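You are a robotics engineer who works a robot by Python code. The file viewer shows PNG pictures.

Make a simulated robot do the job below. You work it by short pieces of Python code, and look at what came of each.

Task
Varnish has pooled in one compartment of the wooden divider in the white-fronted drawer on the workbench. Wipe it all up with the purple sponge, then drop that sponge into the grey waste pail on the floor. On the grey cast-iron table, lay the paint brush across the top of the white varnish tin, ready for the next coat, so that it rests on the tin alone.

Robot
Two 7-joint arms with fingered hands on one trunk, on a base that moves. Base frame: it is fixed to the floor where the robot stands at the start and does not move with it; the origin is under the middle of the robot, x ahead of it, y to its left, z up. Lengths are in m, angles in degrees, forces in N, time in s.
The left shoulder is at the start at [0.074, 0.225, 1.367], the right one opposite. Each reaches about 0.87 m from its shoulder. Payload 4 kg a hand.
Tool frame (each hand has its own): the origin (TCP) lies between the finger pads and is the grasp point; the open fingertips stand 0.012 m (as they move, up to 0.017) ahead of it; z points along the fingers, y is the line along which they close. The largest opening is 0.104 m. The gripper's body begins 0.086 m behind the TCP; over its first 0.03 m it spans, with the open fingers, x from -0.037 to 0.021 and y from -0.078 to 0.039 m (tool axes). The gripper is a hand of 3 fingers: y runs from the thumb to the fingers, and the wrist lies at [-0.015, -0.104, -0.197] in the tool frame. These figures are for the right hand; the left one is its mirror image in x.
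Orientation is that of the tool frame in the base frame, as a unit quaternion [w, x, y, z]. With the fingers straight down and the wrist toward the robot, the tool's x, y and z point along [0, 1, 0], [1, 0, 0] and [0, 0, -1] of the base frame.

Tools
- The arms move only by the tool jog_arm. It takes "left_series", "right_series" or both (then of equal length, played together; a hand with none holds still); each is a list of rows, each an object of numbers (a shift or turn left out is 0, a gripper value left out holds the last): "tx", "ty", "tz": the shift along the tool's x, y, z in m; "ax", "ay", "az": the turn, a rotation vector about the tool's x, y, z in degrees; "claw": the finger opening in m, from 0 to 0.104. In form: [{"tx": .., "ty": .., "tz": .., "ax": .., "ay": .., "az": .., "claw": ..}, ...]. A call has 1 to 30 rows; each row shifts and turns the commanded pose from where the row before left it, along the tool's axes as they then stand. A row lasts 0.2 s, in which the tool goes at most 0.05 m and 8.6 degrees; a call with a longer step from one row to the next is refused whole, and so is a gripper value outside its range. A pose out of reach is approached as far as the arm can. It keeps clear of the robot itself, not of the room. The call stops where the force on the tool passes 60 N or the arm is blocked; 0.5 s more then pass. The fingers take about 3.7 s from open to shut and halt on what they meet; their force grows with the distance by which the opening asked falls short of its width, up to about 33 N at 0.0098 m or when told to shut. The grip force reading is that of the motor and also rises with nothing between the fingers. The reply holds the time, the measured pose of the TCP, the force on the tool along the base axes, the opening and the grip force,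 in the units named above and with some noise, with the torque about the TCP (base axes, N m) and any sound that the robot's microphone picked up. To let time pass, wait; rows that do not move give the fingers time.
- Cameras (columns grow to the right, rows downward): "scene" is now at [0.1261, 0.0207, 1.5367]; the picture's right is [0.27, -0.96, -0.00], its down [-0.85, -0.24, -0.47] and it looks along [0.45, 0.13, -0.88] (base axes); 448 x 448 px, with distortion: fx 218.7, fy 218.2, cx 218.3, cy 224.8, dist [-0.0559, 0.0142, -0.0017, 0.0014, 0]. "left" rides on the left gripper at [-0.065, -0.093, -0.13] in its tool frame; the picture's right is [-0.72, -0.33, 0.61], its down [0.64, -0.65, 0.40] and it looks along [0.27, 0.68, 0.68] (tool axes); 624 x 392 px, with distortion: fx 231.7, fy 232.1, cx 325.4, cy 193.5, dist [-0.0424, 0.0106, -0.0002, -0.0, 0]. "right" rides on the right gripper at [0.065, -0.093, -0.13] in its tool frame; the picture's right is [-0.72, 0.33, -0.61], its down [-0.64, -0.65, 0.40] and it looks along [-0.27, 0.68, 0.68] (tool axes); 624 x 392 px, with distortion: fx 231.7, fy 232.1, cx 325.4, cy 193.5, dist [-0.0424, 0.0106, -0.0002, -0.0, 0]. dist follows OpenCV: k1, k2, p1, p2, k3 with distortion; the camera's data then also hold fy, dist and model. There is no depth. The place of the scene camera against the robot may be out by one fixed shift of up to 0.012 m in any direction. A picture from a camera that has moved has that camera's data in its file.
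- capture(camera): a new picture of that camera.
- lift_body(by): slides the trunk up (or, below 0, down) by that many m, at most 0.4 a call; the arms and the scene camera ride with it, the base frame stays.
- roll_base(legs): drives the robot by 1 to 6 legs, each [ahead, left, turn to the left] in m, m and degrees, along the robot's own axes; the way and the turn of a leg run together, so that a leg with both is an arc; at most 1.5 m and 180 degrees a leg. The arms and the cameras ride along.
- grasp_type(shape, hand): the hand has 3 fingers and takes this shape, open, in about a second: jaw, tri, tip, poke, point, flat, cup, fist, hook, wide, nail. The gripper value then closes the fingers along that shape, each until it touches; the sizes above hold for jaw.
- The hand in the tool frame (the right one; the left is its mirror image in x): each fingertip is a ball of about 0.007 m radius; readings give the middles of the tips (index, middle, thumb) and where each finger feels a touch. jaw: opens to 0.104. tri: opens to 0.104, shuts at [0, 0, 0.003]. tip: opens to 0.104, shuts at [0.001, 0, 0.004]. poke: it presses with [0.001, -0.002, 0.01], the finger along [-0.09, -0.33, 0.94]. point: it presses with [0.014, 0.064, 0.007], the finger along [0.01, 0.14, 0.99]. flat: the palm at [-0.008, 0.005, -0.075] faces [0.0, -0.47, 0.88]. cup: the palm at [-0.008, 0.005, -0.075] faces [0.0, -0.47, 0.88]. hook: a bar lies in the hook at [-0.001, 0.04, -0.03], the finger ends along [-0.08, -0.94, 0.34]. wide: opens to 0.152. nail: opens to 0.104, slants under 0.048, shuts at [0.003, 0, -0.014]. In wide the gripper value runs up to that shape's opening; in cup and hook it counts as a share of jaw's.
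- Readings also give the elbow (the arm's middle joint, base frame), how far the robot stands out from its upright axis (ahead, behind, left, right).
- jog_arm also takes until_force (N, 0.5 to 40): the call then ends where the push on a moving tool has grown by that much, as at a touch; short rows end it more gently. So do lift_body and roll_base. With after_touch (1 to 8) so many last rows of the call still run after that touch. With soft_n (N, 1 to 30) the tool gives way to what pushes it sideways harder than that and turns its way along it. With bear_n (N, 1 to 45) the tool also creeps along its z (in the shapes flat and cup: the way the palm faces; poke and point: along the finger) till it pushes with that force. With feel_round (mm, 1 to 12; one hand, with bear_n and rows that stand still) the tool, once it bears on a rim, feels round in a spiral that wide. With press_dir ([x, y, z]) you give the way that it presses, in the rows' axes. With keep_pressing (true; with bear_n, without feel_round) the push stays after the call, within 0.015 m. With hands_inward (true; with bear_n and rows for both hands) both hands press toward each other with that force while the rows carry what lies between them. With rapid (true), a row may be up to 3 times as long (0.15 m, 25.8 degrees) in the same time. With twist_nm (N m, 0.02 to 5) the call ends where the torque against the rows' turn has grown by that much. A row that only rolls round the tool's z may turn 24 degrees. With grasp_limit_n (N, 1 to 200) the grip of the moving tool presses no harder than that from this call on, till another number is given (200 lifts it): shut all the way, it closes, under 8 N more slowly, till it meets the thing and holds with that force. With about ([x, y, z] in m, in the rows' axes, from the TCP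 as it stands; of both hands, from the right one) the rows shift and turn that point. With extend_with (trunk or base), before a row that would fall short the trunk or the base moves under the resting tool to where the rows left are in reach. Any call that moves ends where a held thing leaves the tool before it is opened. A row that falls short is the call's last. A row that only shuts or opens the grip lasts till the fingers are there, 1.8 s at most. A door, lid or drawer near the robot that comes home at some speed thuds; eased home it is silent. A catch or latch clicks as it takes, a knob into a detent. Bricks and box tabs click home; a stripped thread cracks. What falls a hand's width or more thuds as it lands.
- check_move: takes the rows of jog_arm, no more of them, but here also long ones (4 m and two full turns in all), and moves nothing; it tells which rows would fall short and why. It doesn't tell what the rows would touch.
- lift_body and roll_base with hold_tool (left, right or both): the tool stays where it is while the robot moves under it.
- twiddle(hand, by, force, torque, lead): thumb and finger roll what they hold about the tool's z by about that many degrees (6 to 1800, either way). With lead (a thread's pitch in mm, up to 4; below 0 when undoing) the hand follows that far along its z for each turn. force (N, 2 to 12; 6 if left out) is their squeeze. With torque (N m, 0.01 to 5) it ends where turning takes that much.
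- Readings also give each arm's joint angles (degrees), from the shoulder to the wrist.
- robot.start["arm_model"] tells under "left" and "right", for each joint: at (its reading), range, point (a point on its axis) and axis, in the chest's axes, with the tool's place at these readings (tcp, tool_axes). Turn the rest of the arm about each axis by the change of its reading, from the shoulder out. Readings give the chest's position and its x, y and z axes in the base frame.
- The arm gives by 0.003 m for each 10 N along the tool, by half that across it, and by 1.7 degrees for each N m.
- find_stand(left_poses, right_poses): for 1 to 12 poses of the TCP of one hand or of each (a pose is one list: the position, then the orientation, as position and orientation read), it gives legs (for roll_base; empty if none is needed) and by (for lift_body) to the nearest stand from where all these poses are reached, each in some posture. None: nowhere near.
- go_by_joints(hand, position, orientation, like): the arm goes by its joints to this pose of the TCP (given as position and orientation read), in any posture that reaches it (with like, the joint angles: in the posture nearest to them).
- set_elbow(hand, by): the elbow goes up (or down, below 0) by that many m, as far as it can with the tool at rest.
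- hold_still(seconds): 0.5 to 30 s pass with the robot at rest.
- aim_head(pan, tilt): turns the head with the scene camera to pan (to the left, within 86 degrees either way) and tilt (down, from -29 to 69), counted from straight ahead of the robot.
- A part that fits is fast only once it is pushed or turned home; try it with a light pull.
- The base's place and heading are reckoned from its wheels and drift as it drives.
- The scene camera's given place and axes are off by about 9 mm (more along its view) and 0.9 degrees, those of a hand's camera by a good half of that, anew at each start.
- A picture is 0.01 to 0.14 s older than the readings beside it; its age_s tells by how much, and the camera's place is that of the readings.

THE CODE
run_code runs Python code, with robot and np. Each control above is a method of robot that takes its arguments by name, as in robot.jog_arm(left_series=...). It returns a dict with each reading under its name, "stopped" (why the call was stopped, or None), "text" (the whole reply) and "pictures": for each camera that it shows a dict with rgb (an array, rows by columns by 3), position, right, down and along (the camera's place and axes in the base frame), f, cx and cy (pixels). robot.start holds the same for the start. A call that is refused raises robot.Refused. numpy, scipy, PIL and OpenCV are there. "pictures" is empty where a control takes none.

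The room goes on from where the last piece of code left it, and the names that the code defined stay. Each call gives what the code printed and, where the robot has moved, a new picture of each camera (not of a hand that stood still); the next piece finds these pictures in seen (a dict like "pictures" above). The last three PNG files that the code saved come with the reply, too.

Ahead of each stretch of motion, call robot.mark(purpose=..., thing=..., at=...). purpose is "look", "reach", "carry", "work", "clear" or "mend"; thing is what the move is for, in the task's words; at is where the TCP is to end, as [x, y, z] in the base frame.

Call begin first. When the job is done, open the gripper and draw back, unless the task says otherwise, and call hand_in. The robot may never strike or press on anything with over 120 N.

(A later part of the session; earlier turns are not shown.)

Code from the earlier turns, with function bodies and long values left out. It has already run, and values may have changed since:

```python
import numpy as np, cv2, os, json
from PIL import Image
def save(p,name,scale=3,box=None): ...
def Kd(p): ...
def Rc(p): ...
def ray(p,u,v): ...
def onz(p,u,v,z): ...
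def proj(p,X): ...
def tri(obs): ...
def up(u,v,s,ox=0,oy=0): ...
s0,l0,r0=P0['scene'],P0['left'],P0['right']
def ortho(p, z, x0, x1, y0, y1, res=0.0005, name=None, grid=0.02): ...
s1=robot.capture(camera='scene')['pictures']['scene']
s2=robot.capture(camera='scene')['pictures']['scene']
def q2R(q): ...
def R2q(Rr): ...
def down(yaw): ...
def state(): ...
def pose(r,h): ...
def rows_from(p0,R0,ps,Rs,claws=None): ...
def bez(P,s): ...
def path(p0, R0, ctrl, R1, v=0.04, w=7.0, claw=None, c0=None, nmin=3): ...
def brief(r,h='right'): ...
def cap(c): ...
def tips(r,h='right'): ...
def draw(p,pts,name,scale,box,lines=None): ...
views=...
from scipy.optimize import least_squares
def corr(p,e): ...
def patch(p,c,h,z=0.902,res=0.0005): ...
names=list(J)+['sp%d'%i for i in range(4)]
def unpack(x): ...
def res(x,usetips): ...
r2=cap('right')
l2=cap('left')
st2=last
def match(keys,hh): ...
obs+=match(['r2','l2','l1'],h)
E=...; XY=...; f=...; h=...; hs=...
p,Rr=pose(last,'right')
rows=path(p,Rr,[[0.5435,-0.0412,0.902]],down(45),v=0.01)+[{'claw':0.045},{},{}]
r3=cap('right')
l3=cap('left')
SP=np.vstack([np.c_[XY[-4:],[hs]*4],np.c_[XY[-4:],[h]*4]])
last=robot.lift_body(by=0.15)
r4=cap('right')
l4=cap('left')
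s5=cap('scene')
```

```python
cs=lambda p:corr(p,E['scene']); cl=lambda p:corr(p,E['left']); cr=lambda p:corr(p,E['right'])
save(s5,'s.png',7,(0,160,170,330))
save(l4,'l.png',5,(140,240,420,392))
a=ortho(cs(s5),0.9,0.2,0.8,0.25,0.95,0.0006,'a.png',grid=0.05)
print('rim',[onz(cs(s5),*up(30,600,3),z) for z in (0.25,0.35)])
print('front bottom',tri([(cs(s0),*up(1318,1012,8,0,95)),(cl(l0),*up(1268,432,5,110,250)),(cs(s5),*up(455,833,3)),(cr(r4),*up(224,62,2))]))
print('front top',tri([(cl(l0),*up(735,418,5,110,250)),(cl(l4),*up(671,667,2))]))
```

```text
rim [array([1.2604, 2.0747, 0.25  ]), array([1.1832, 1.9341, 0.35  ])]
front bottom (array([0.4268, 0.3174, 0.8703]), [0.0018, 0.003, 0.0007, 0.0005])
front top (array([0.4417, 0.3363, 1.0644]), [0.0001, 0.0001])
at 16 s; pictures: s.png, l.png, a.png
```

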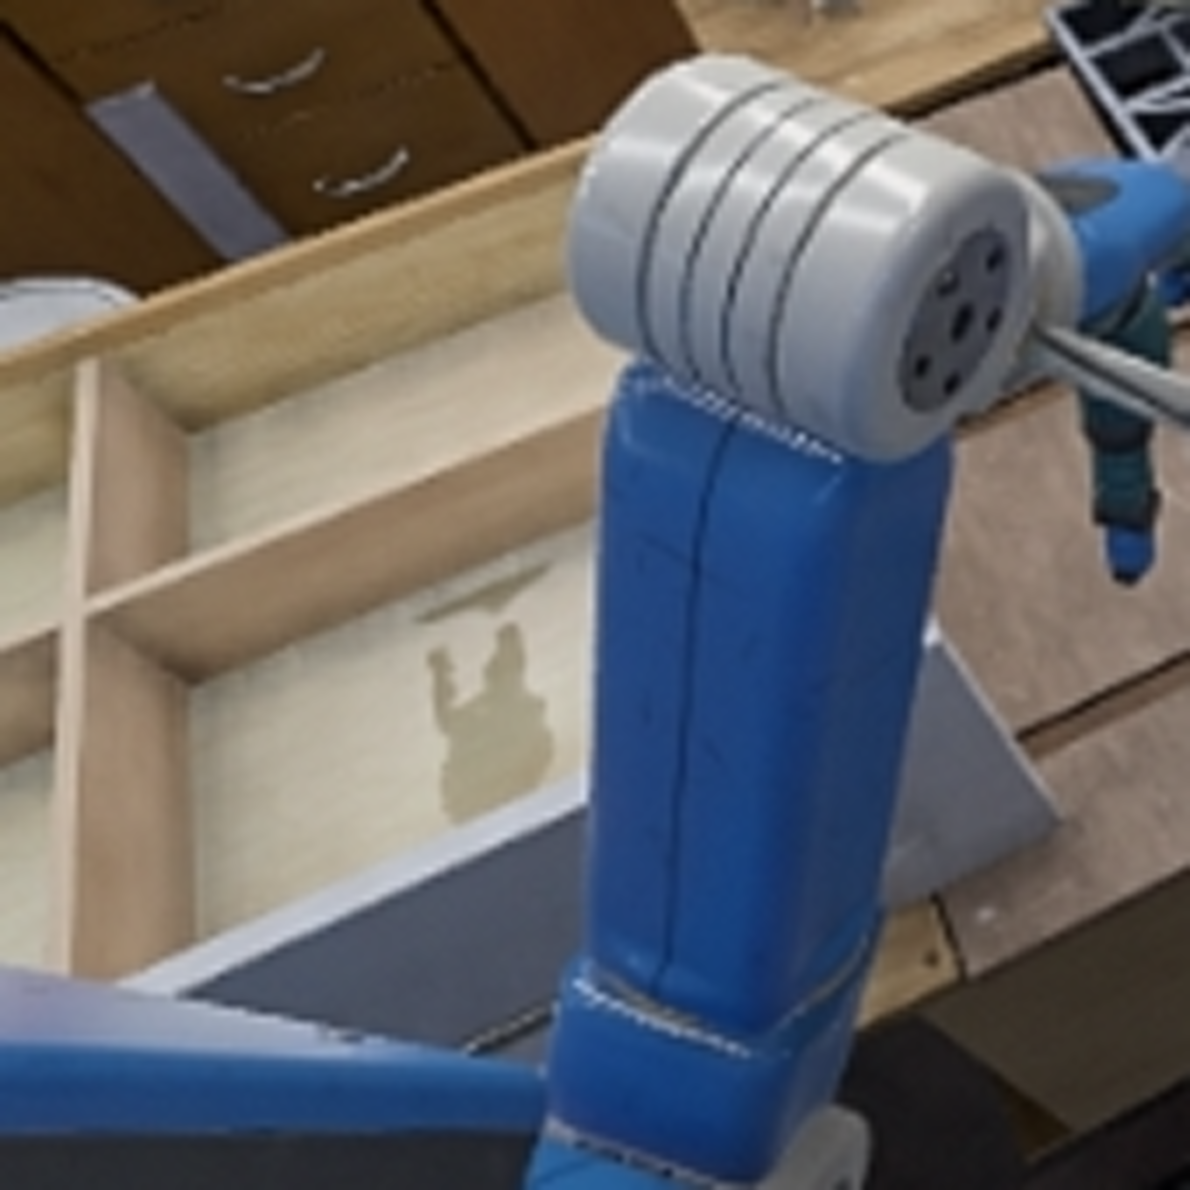

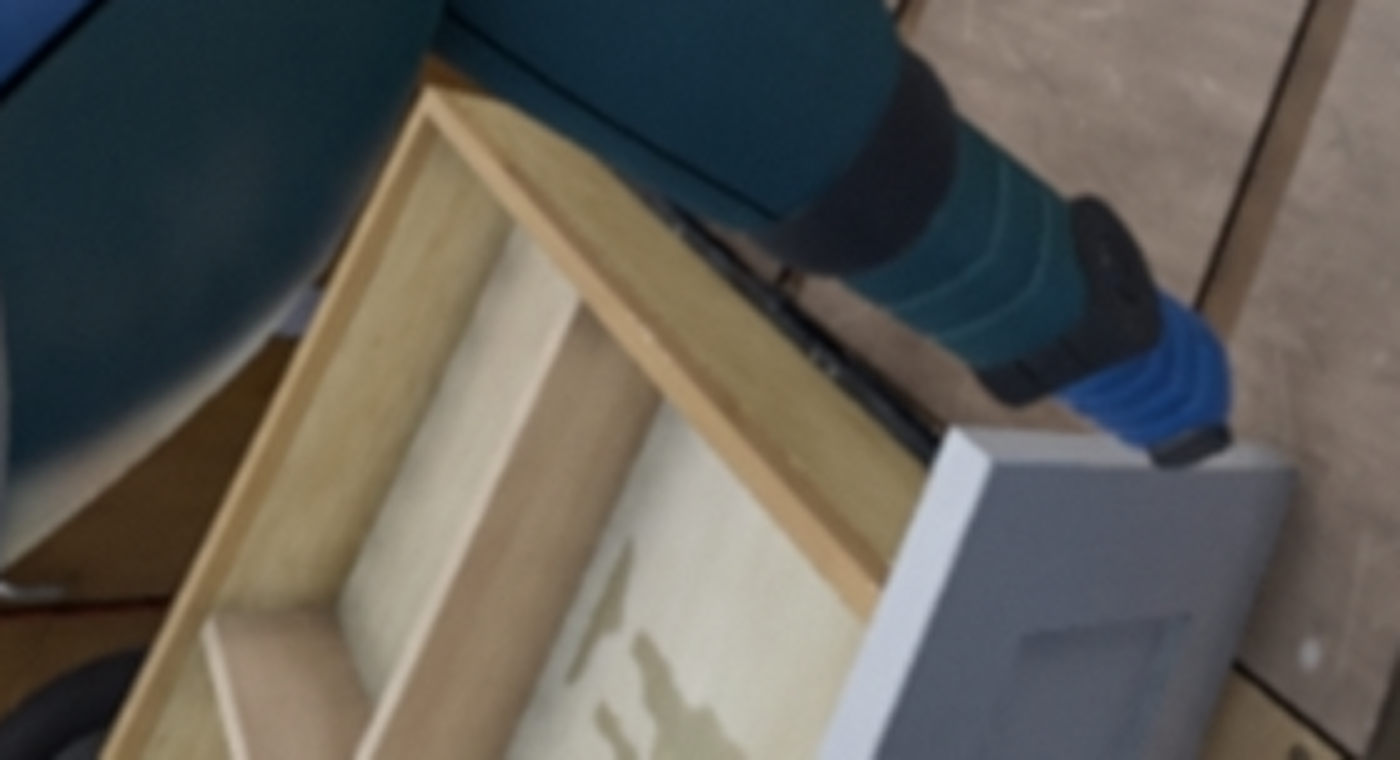

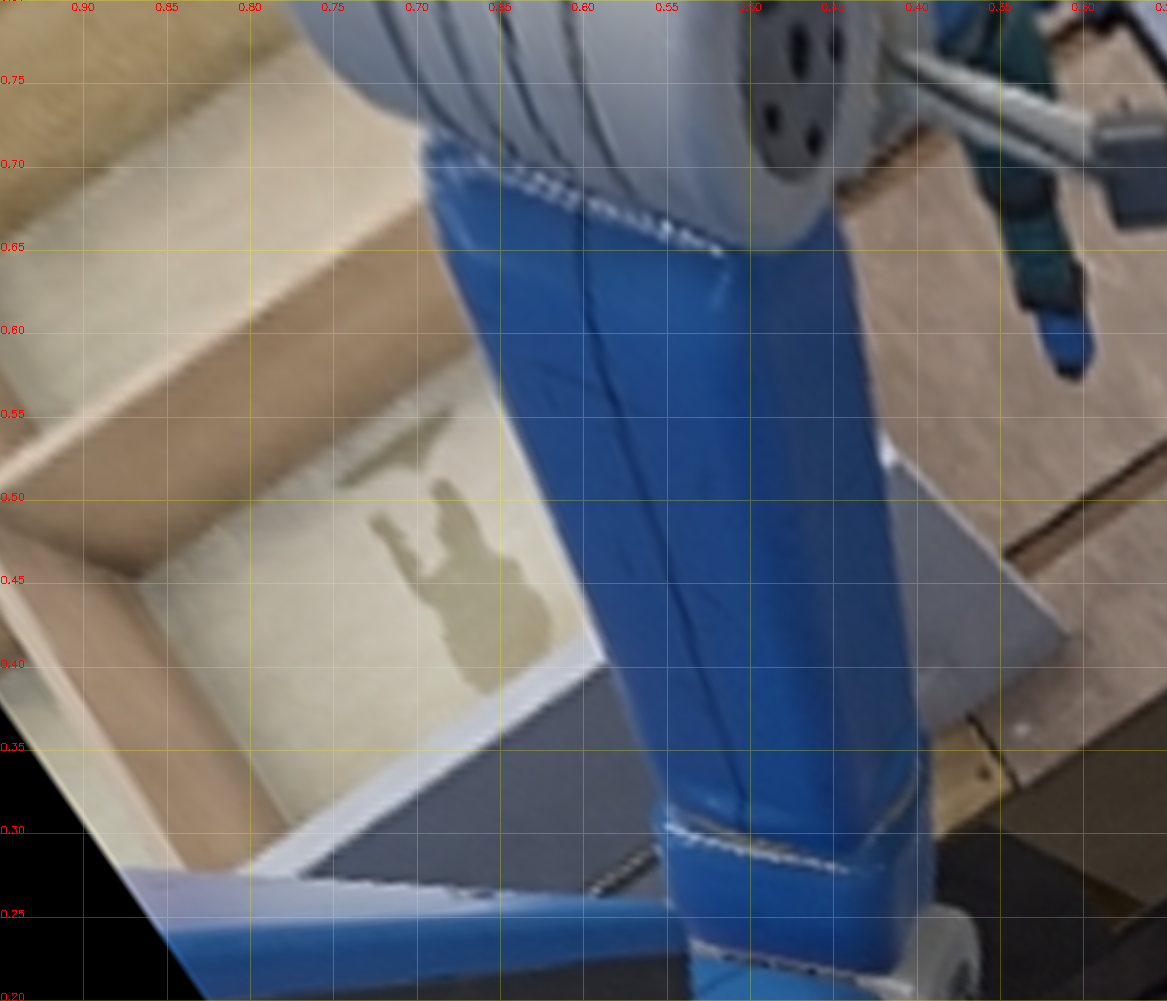

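```python
A=np.radians(35.4); U=np.array([np.cos(A),np.sin(A),0]); Vv=np.array([-np.sin(A),np.cos(A),0])
def uv(X): X=np.array(X); return np.array([X@U,X@Vv,X[2]])
def xy(u,v,z): return u*U+v*Vv+np.array([0,0,z])
S5=lambda a,b:(cs(s5),*up(a,b,7,0,160)); L4=lambda a,b:(cl(l4),*up(a,b,5,140,240)); S0=lambda a,b:(cs(s0),*up(a,b,8,0,95))
for n,o in {'line R':[S5(550,565),L4(632,537)],'line L':[S5(412,622),L4(568,683)],'f1':[S5(508,623),L4(640,633)],'f2':[S5(436,648),L4(600,703)],
 'front top':[S5(935,642),L4(990,462),(cl(l0),*up(735,418,5,110,250))],'front bot':[S5(1062,820),L4(1298,470)],'back floor':[S5(190,435),S0(345,398),L4(338,610)],'div floor':[S5(192,685),S0(303,680)],
 'div top back':[S5(88,360),S0(228,272),L4(210,625)],'back corner':[S0(903,63),L4(428,85)],'div top':[S5(85,612),S0(180,558)],'div top R':[S0(912,368),L4(577,297)]}.items():
    X,e=tri(o);print(n,uv(X),e)
for z in (1.0,1.02,1.04): print('side',uv(onz(*L4(865,620),z)),uv(onz(*S0(950,715),z)),uv(onz(cl(l0),*up(610,552,5,110,250),z)))
print('wheel',onz(cs(s5),*up(565,1018,3),0.08),onz(cs(s5),*up(780,1033,3),0.08))
print('bench foot',uv(onz(cs(s5),*up(352,1078,3),0)),uv(onz(cs(s5),*up(640,912,3),0)),'saw',uv(onz(cs(s5),*up(660,925,3),0)),uv(onz(cs(s2),*up(385,1020,3),0)))
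ims=[ortho(p,0,-1,1.5,-1,1.5,0.005,grid=0.5) for p in (cs(s0),cs(s1),cs(s2),cr(r4),cl(l4),cr(r0))]
Image.fromarray(np.vstack([np.hstack(ims[:3]),np.hstack(ims[3:])])).save('a.png')
```

```text
line R [0.8475 0.2326 0.8981] [0.0004, 0.0004]
line L [0.8568 0.322  0.8899] [0.0001, 0.0001]
f1 [0.8164 0.2646 0.8969] [0.0014, 0.0014]
f2 [0.8248 0.3092 0.8942] [0.0007, 0.0007]
front top [0.5493 0.0138 1.07  ] [0.0014, 0.0013, 0.0009]
front bot [0.5313 0.0094 0.8748] [0.0019, 0.0019]
back floor [1.0962 0.4422 0.8897] [0.0015, 0.003, 0.0023]
div floor [0.8518 0.4337 0.9218] [0.001, 0.001]
div top back [1.1001 0.4474 0.9729] [0.0009, 0.0017, 0.002]
back corner [1.126  0.0858 0.9837] [0.0003, 0.0003]
div top [0.8767 0.4461 0.985 ] [0.0004, 0.0004]
div top R [0.8465 0.102  1.006 ] [0.0003, 0.0003]
side [0.6158 0.1132 1.    ] [0.6406 0.1122 1.    ] [0.654  0.1204 1.    ]
side [0.6025 0.1023 1.02  ] [0.6216 0.1065 1.02  ] [0.6297 0.1025 1.02  ]
side [0.5891 0.0913 1.04  ] [0.6026 0.1008 1.04  ] [0.6054 0.0847 1.04  ]
wheel [0.2944 0.2457 0.08  ] [ 0.3028 -0.2363  0.08  ]
bench foot [0.5263 0.5159 0.    ] [ 0.5203 -0.2431  0.    ] saw [ 0.4662 -0.2703  0.    ] [ 0.4771 -0.8736  0.    ]
at 16 s; pictures: a.png
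```

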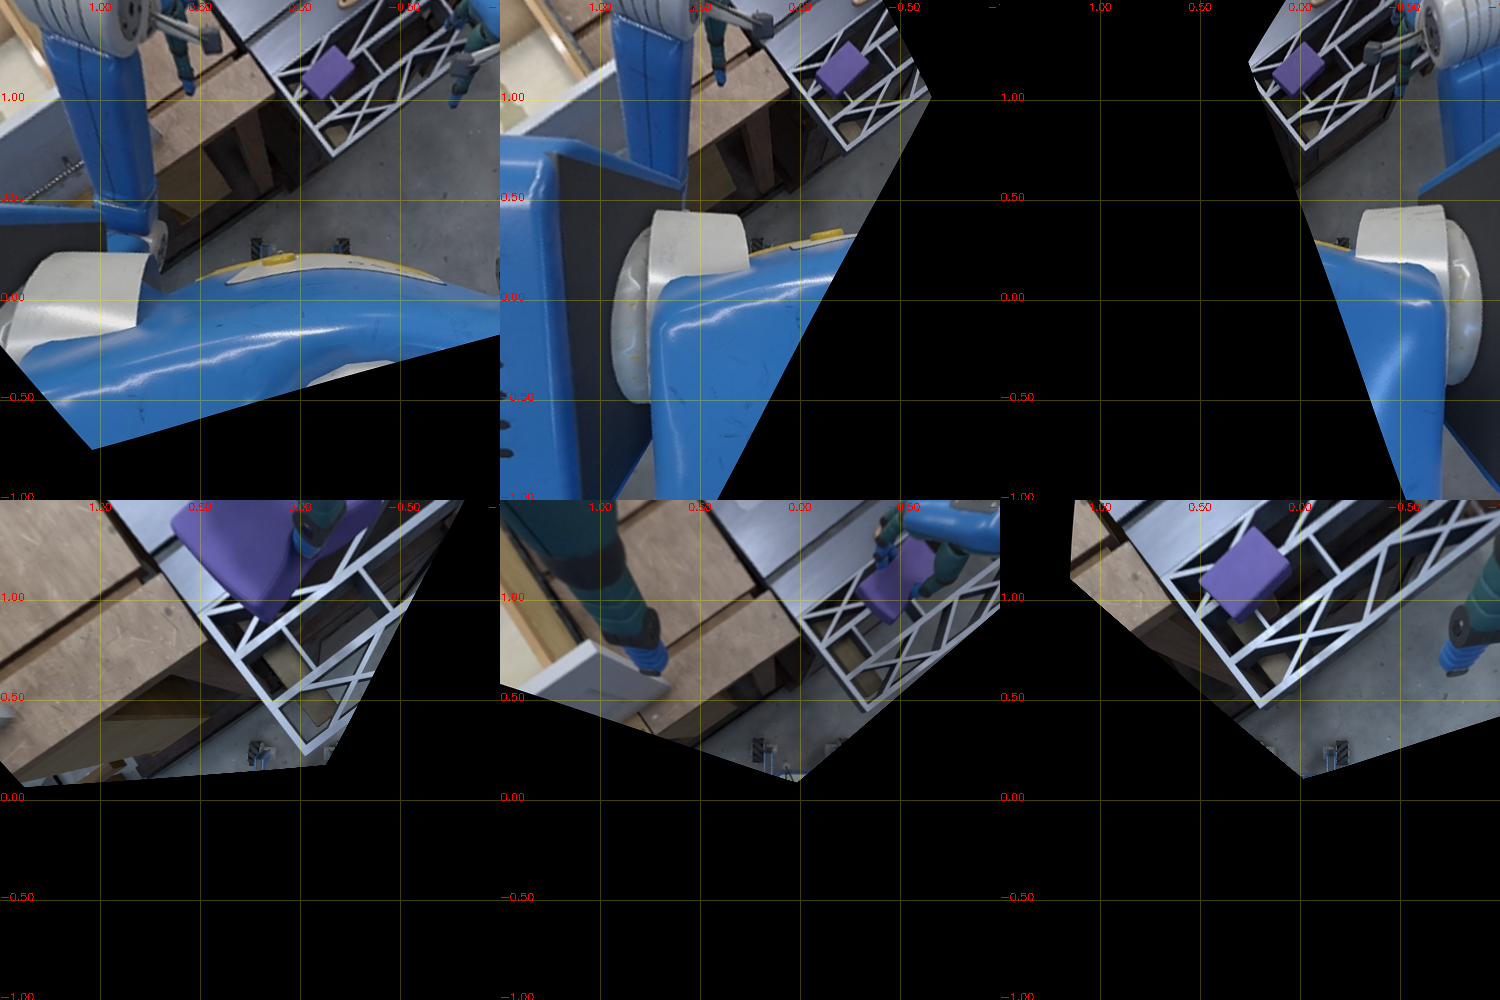

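```python
robot.mark(purpose='carry',thing='purple sponge',at=[float(x) for x in xy(0.68,0.29,1.14)])
p,Rr=pose(last,'right')
rows=path(p,Rr,[[0.50,-0.28,1.14],[0.33,-0.45,1.14]],down(25),claw=0.037)
print(robot.check_move(right_series=rows)['text'])
last=robot.jog_arm(right_series=rows); brief(last)
if last['stopped'] is None and last['right_position'][2]>1.13 and last['right_elbow'][2]>1.16:
    last=robot.roll_base(legs=[[0,0,65]]); brief(last)
r5=cap('right'); l5=cap('left'); s6=cap('scene'); st5=last
save(r5,'r.png',2);save(s6,'s.png',3)
```

```text
every row is in reach
right fingertips at the last pose, as now bent (base frame): [[0.349, -0.434, 1.138], [0.356, -0.449, 1.138], [0.302, -0.462, 1.139]]
stopped None
t 20.2
right_position [0.3291, -0.4496, 1.1423]
right_orientation [-0.001, 0.537, 0.843, -0.003]
right_wrist_force [-0.9, 0.6, 0.1]
right_wrist_torque [-0.01, 0.0, 0.02]
right_opening 0.0373
right_gripper_force 0.8
right_fingertips [[0.0057, 0.0267, 0.004], [-0.0113, 0.0251, 0.0047], [0.0005, -0.029, 0.0032]]
right_joint angles [-34.3, 44.7, 25.8, 118.3, 73.1, -63.4, -34.9]
right_elbow [-0.0769, -0.4497, 1.3316]
robot x, y, heading [-0.0034, 0.0007, 0.2]
chest position [0.001, -0.0016, 1.5161]
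** right joints allow a turn about the tool's z of [160.0, -180.0]
stopped None
t 23.2
right_position [0.5459, 0.1045, 1.1431]
right_orientation [0.001, 0.005, 1.0, -0.003]
right_wrist_force [0.1, 0.7, -0.2]
right_wrist_torque [-0.01, 0.01, -0.02]
right_opening 0.0373
right_gripper_force 0.3
right_fingertips [[0.0057, 0.0267, 0.004], [-0.0113, 0.0251, 0.0047], [0.0005, -0.029, 0.0032]]
right_joint angles [-34.3, 44.7, 25.8, 118.4, 73.0, -63.5, -34.7]
right_elbow [0.3714, -0.2608, 1.3335]
robot x, y, heading [0.0007, 0.0, 64.5]
chest position [0.0003, 0.0025, 1.5166]
at 23 s; pictures: scene, right, left, r.png, s.png
```

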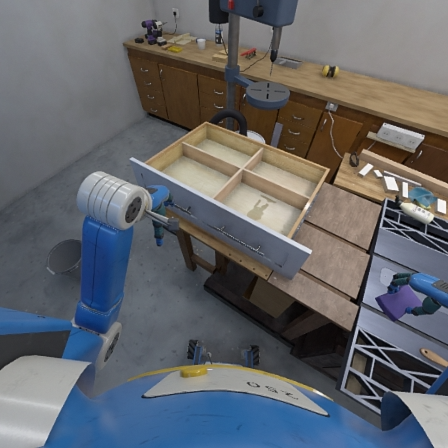

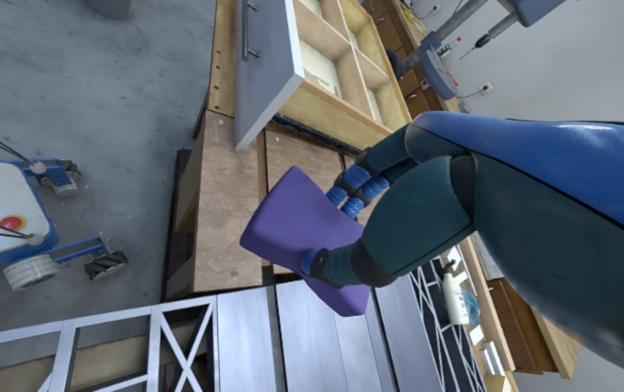

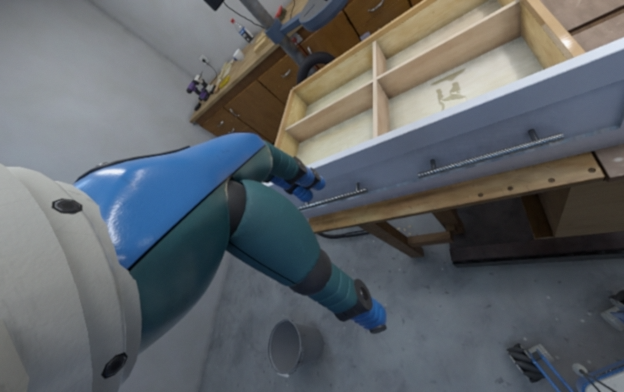

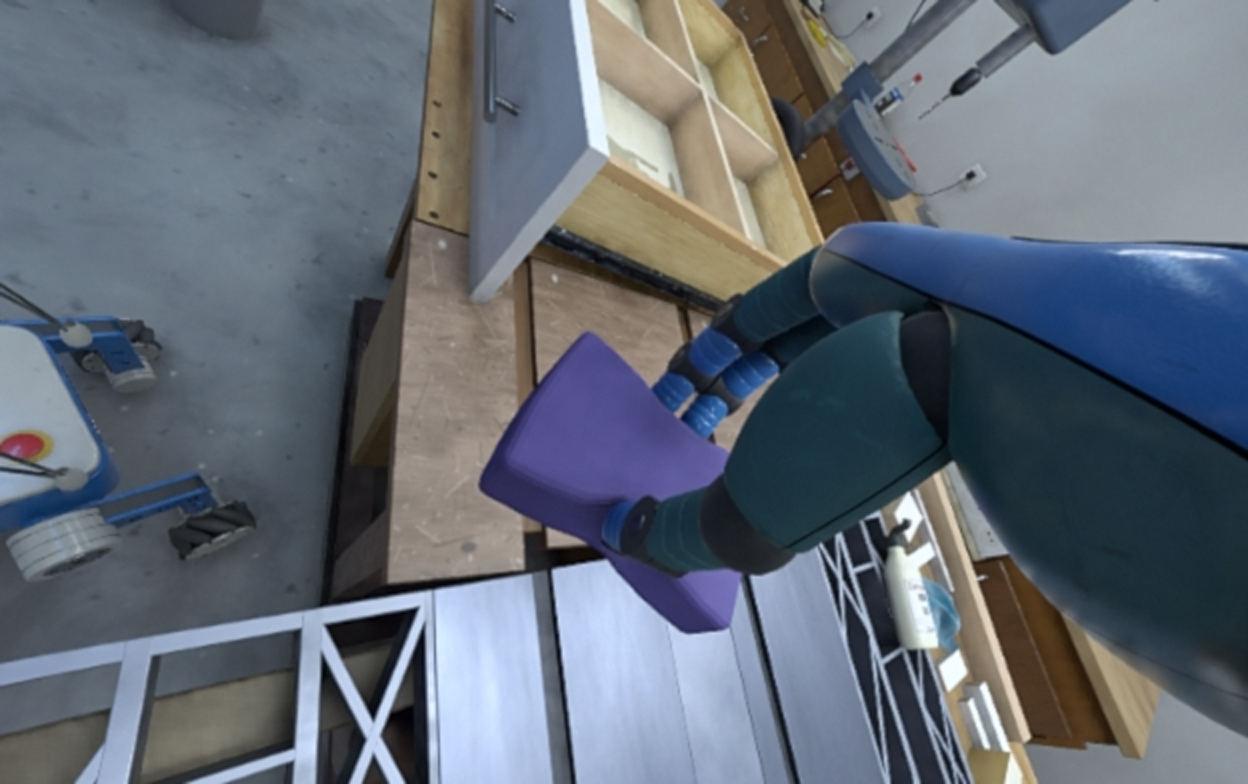

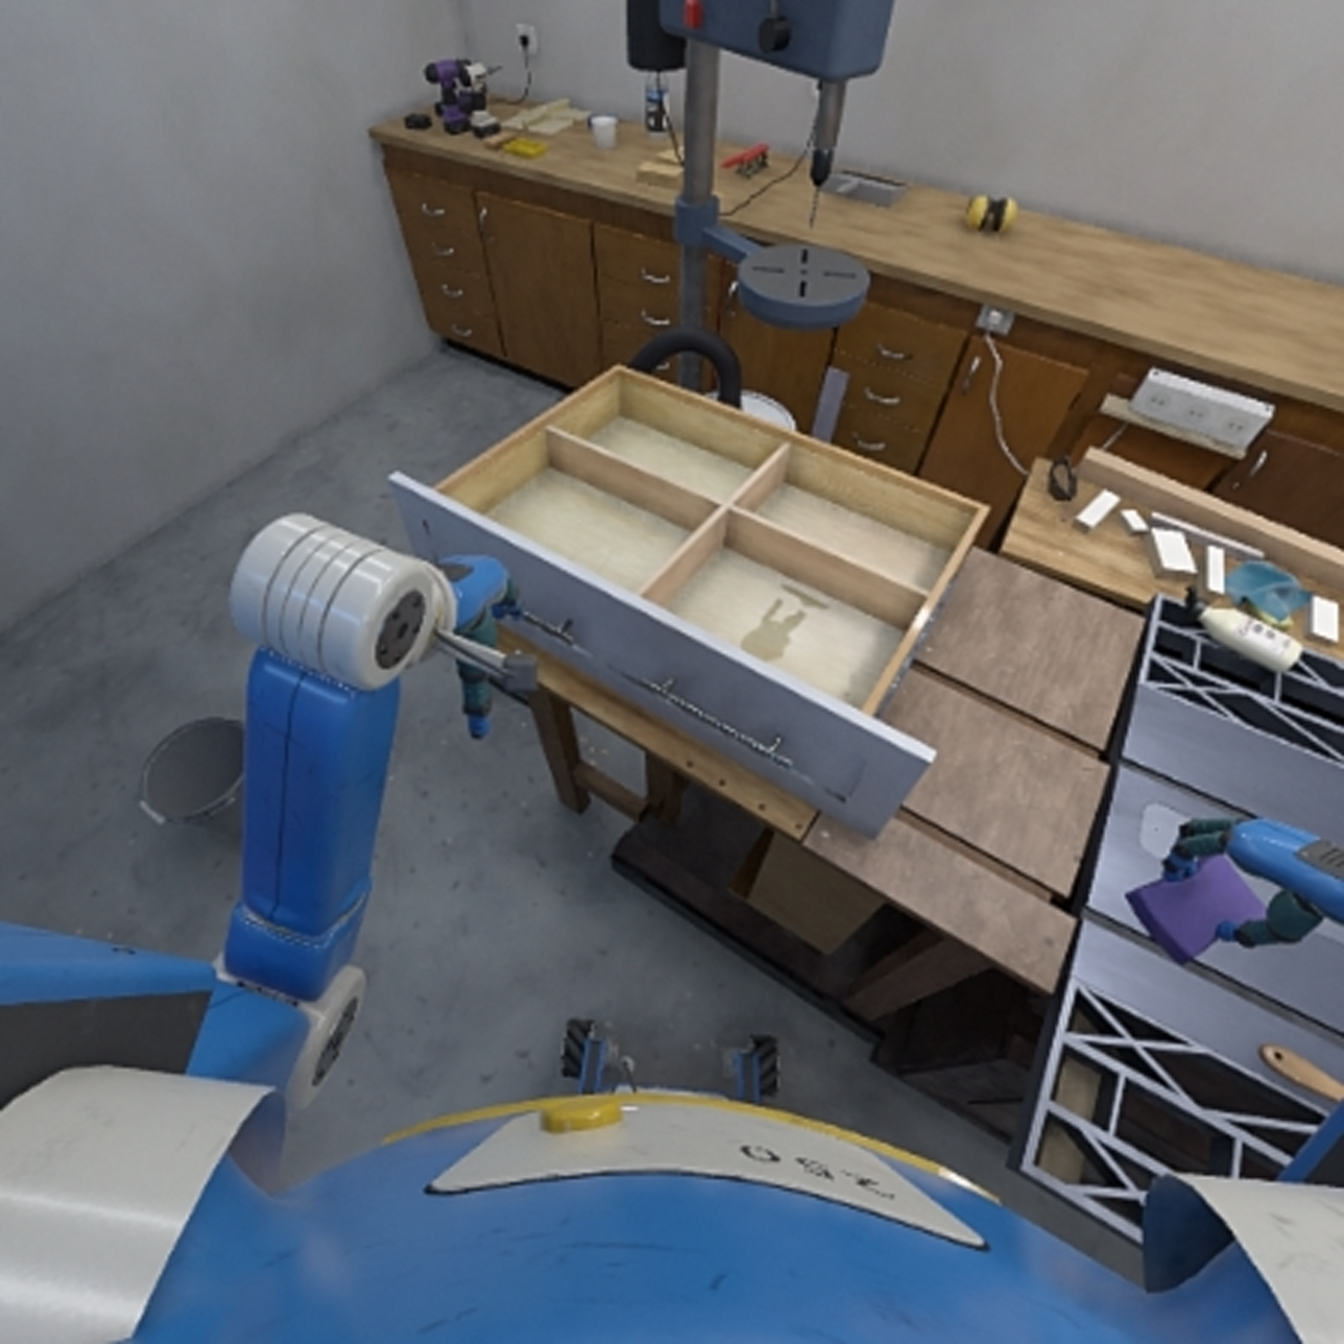

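```python
def cap(c):
    p=robot.capture(camera=c)['pictures'][c]; p['hd']=last['robot x, y, heading'][2]; return p
s6['hd']=64.5
def inuv(p):
    q=dict(p)
    for k in('position','right','down','along'): q[k]=uv(p[k])
    return q
print('foot',uv(onz(cs(s6),*up(612,868,3),0)),uv(onz(cs(s6),*up(868,1058,3),0)),uv(onz(cl(l5),455,266,0)),uv(onz(cl(l5),620,258,0)),uv(onz(cr(r5),*up(355,300,2),0)),uv(onz(cr(r5),*up(320,600,2),0)))
print('wheel',onz(cr(r5),*up(257,520,2),0.06),onz(cr(r5),*up(180,560,2),0.06))
print('front top',uv(tri([(cs(s6),*up(930,763,3)),(cr(r5),*up(591,148,2))])[0]))
save(s6,'s.png',9,(195,150,325,260))
save(l5,'l.png',6,(370,0,590,140))
a=np.hstack([cv2.resize(s6['rgb'][225:295,35:105],None,fx=9,fy=9,interpolation=cv2.INTER_CUBIC),cv2.resize(l5['rgb'][312:382,260:330],None,fx=9,fy=9,interpolation=cv2.INTER_CUBIC)]);Image.fromarray(a).save('a.png')
for z in (.2,.25,.3): print(z,onz(cs(s6),*up(197,770,3),z),onz(cl(l5),285,348,z))
```

```text
foot [0.498  0.4914 0.    ] [ 0.457  -0.2609  0.    ] [0.5211 0.4979 0.    ] [ 0.5055 -0.0969  0.    ] [0.5112 0.5529 0.    ] [ 0.4997 -0.2059  0.    ]
wheel [0.3322 0.1807 0.06  ] [0.2879 0.067  0.06  ]
front top [0.5394 0.0085 1.0803]
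0.2 [-0.8316  1.2511  0.2   ] [-0.8301  1.2547  0.2   ]
0.25 [-0.8027  1.2139  0.25  ] [-0.7936  1.2175  0.25  ]
0.3 [-0.7739  1.1766  0.3   ] [-0.7571  1.1803  0.3   ]
at 23 s; pictures: s.png, l.png, a.png
```

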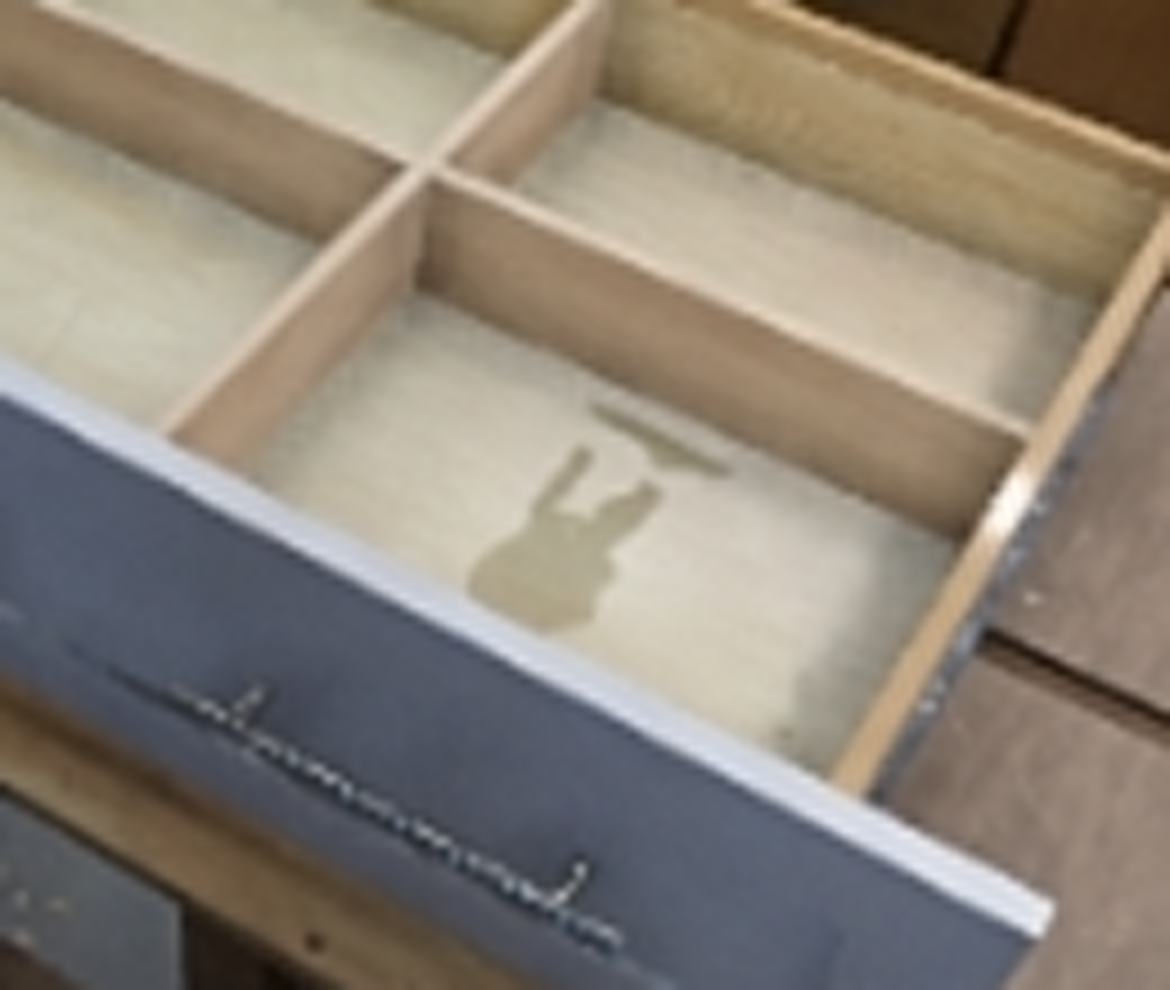

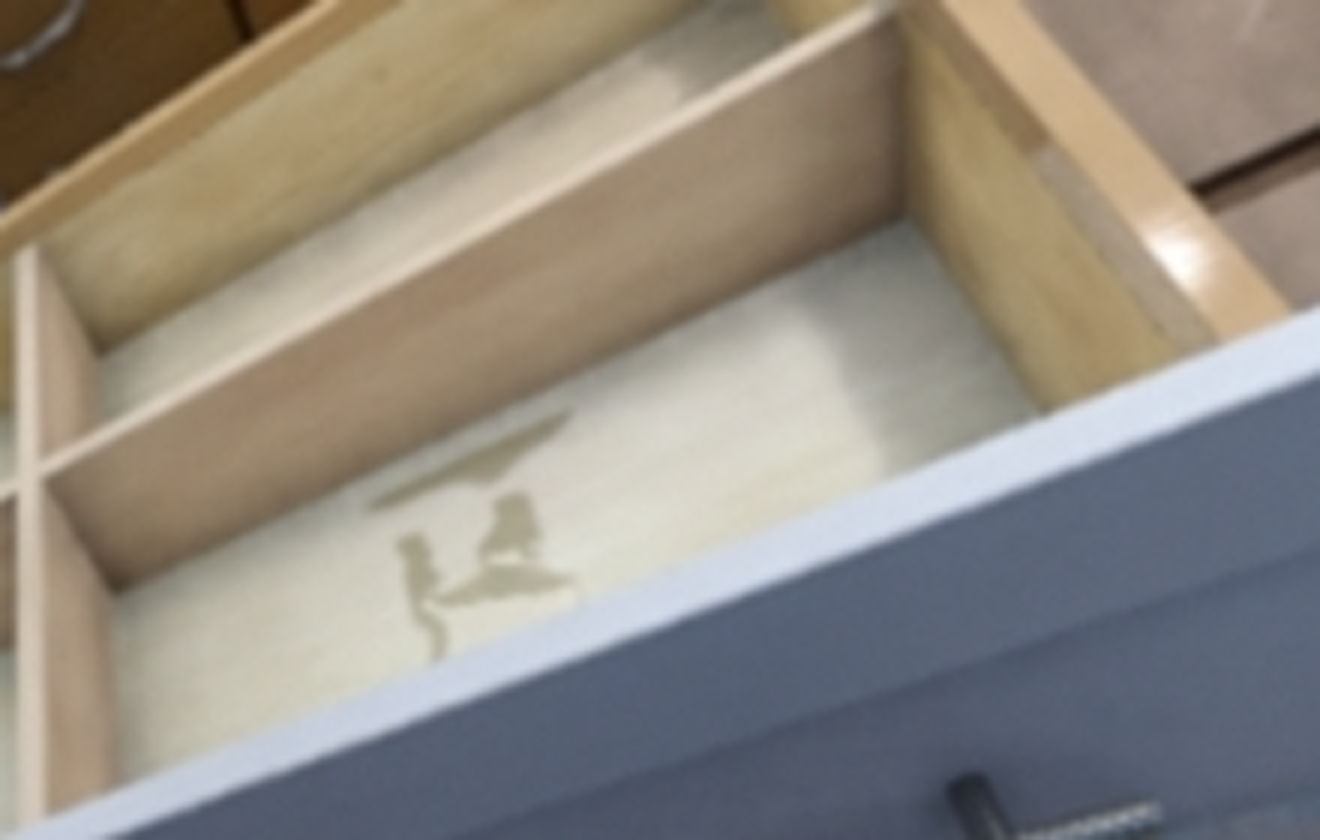

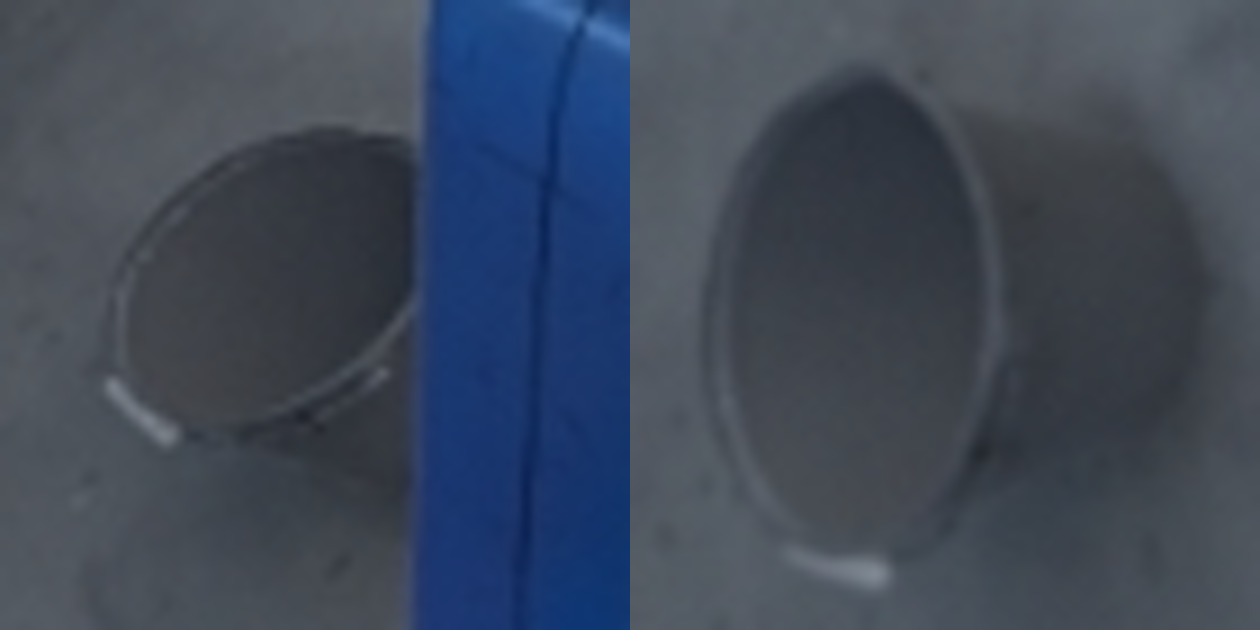

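```python
def leg(frm,to):
    th=np.radians(to[2]-frm[2]); a=np.radians(frm[2])
    d=np.array([[np.cos(a),np.sin(a)],[-np.sin(a),np.cos(a)]])@(np.array(to[:2])-frm[:2])
    if abs(th)>1e-4: d=np.linalg.solve(np.array([[np.sin(th),-(1-np.cos(th))],[1-np.cos(th),np.sin(th)]])/th,d)
    return [float(d[0]),float(d[1]),float(np.degrees(th))]
g=xy(0.13,0.15,0)
L=leg(last['robot x, y, heading'],[g[0],g[1],105]);print(L,g)
last=robot.roll_base(legs=[L]); brief(last)
last=robot.aim_head(pan=-45,tilt=55)
print(uv(last['right_position']),uv(last['right_elbow']))
r6=cap('right'); l6=cap('left'); s7=cap('scene'); st6=last
save(r6,'r.png',2);save(s7,'s.png',3);save(l6,'l.png',2)
```

```text
[0.20262018879596788, -0.00022348075297267184, 40.5] [0.0191 0.1976 0.    ]
stopped None
t 26.2
right_position [0.3624, 0.6305, 1.1445]
right_orientation [0.003, -0.344, 0.939, -0.003]
right_wrist_force [-0.2, -0.6, 0.3]
right_wrist_torque [0.01, -0.02, -0.01]
right_opening 0.0373
right_gripper_force 1.4
right_fingertips [[0.0057, 0.0267, 0.004], [-0.0113, 0.0251, 0.0047], [0.0005, -0.029, 0.0032]]
right_joint angles [-34.4, 44.6, 25.8, 118.5, 73.0, -63.4, -34.7]
right_elbow [0.4687, 0.2408, 1.3339]
robot x, y, heading [0.0193, 0.1922, 105.5]
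chest position [0.018, 0.198, 1.5162]
[0.663  0.3038 1.1412] [ 0.5215 -0.0752  1.3339]
at 28 s; pictures: scene, right, left, r.png, s.png, l.png
```

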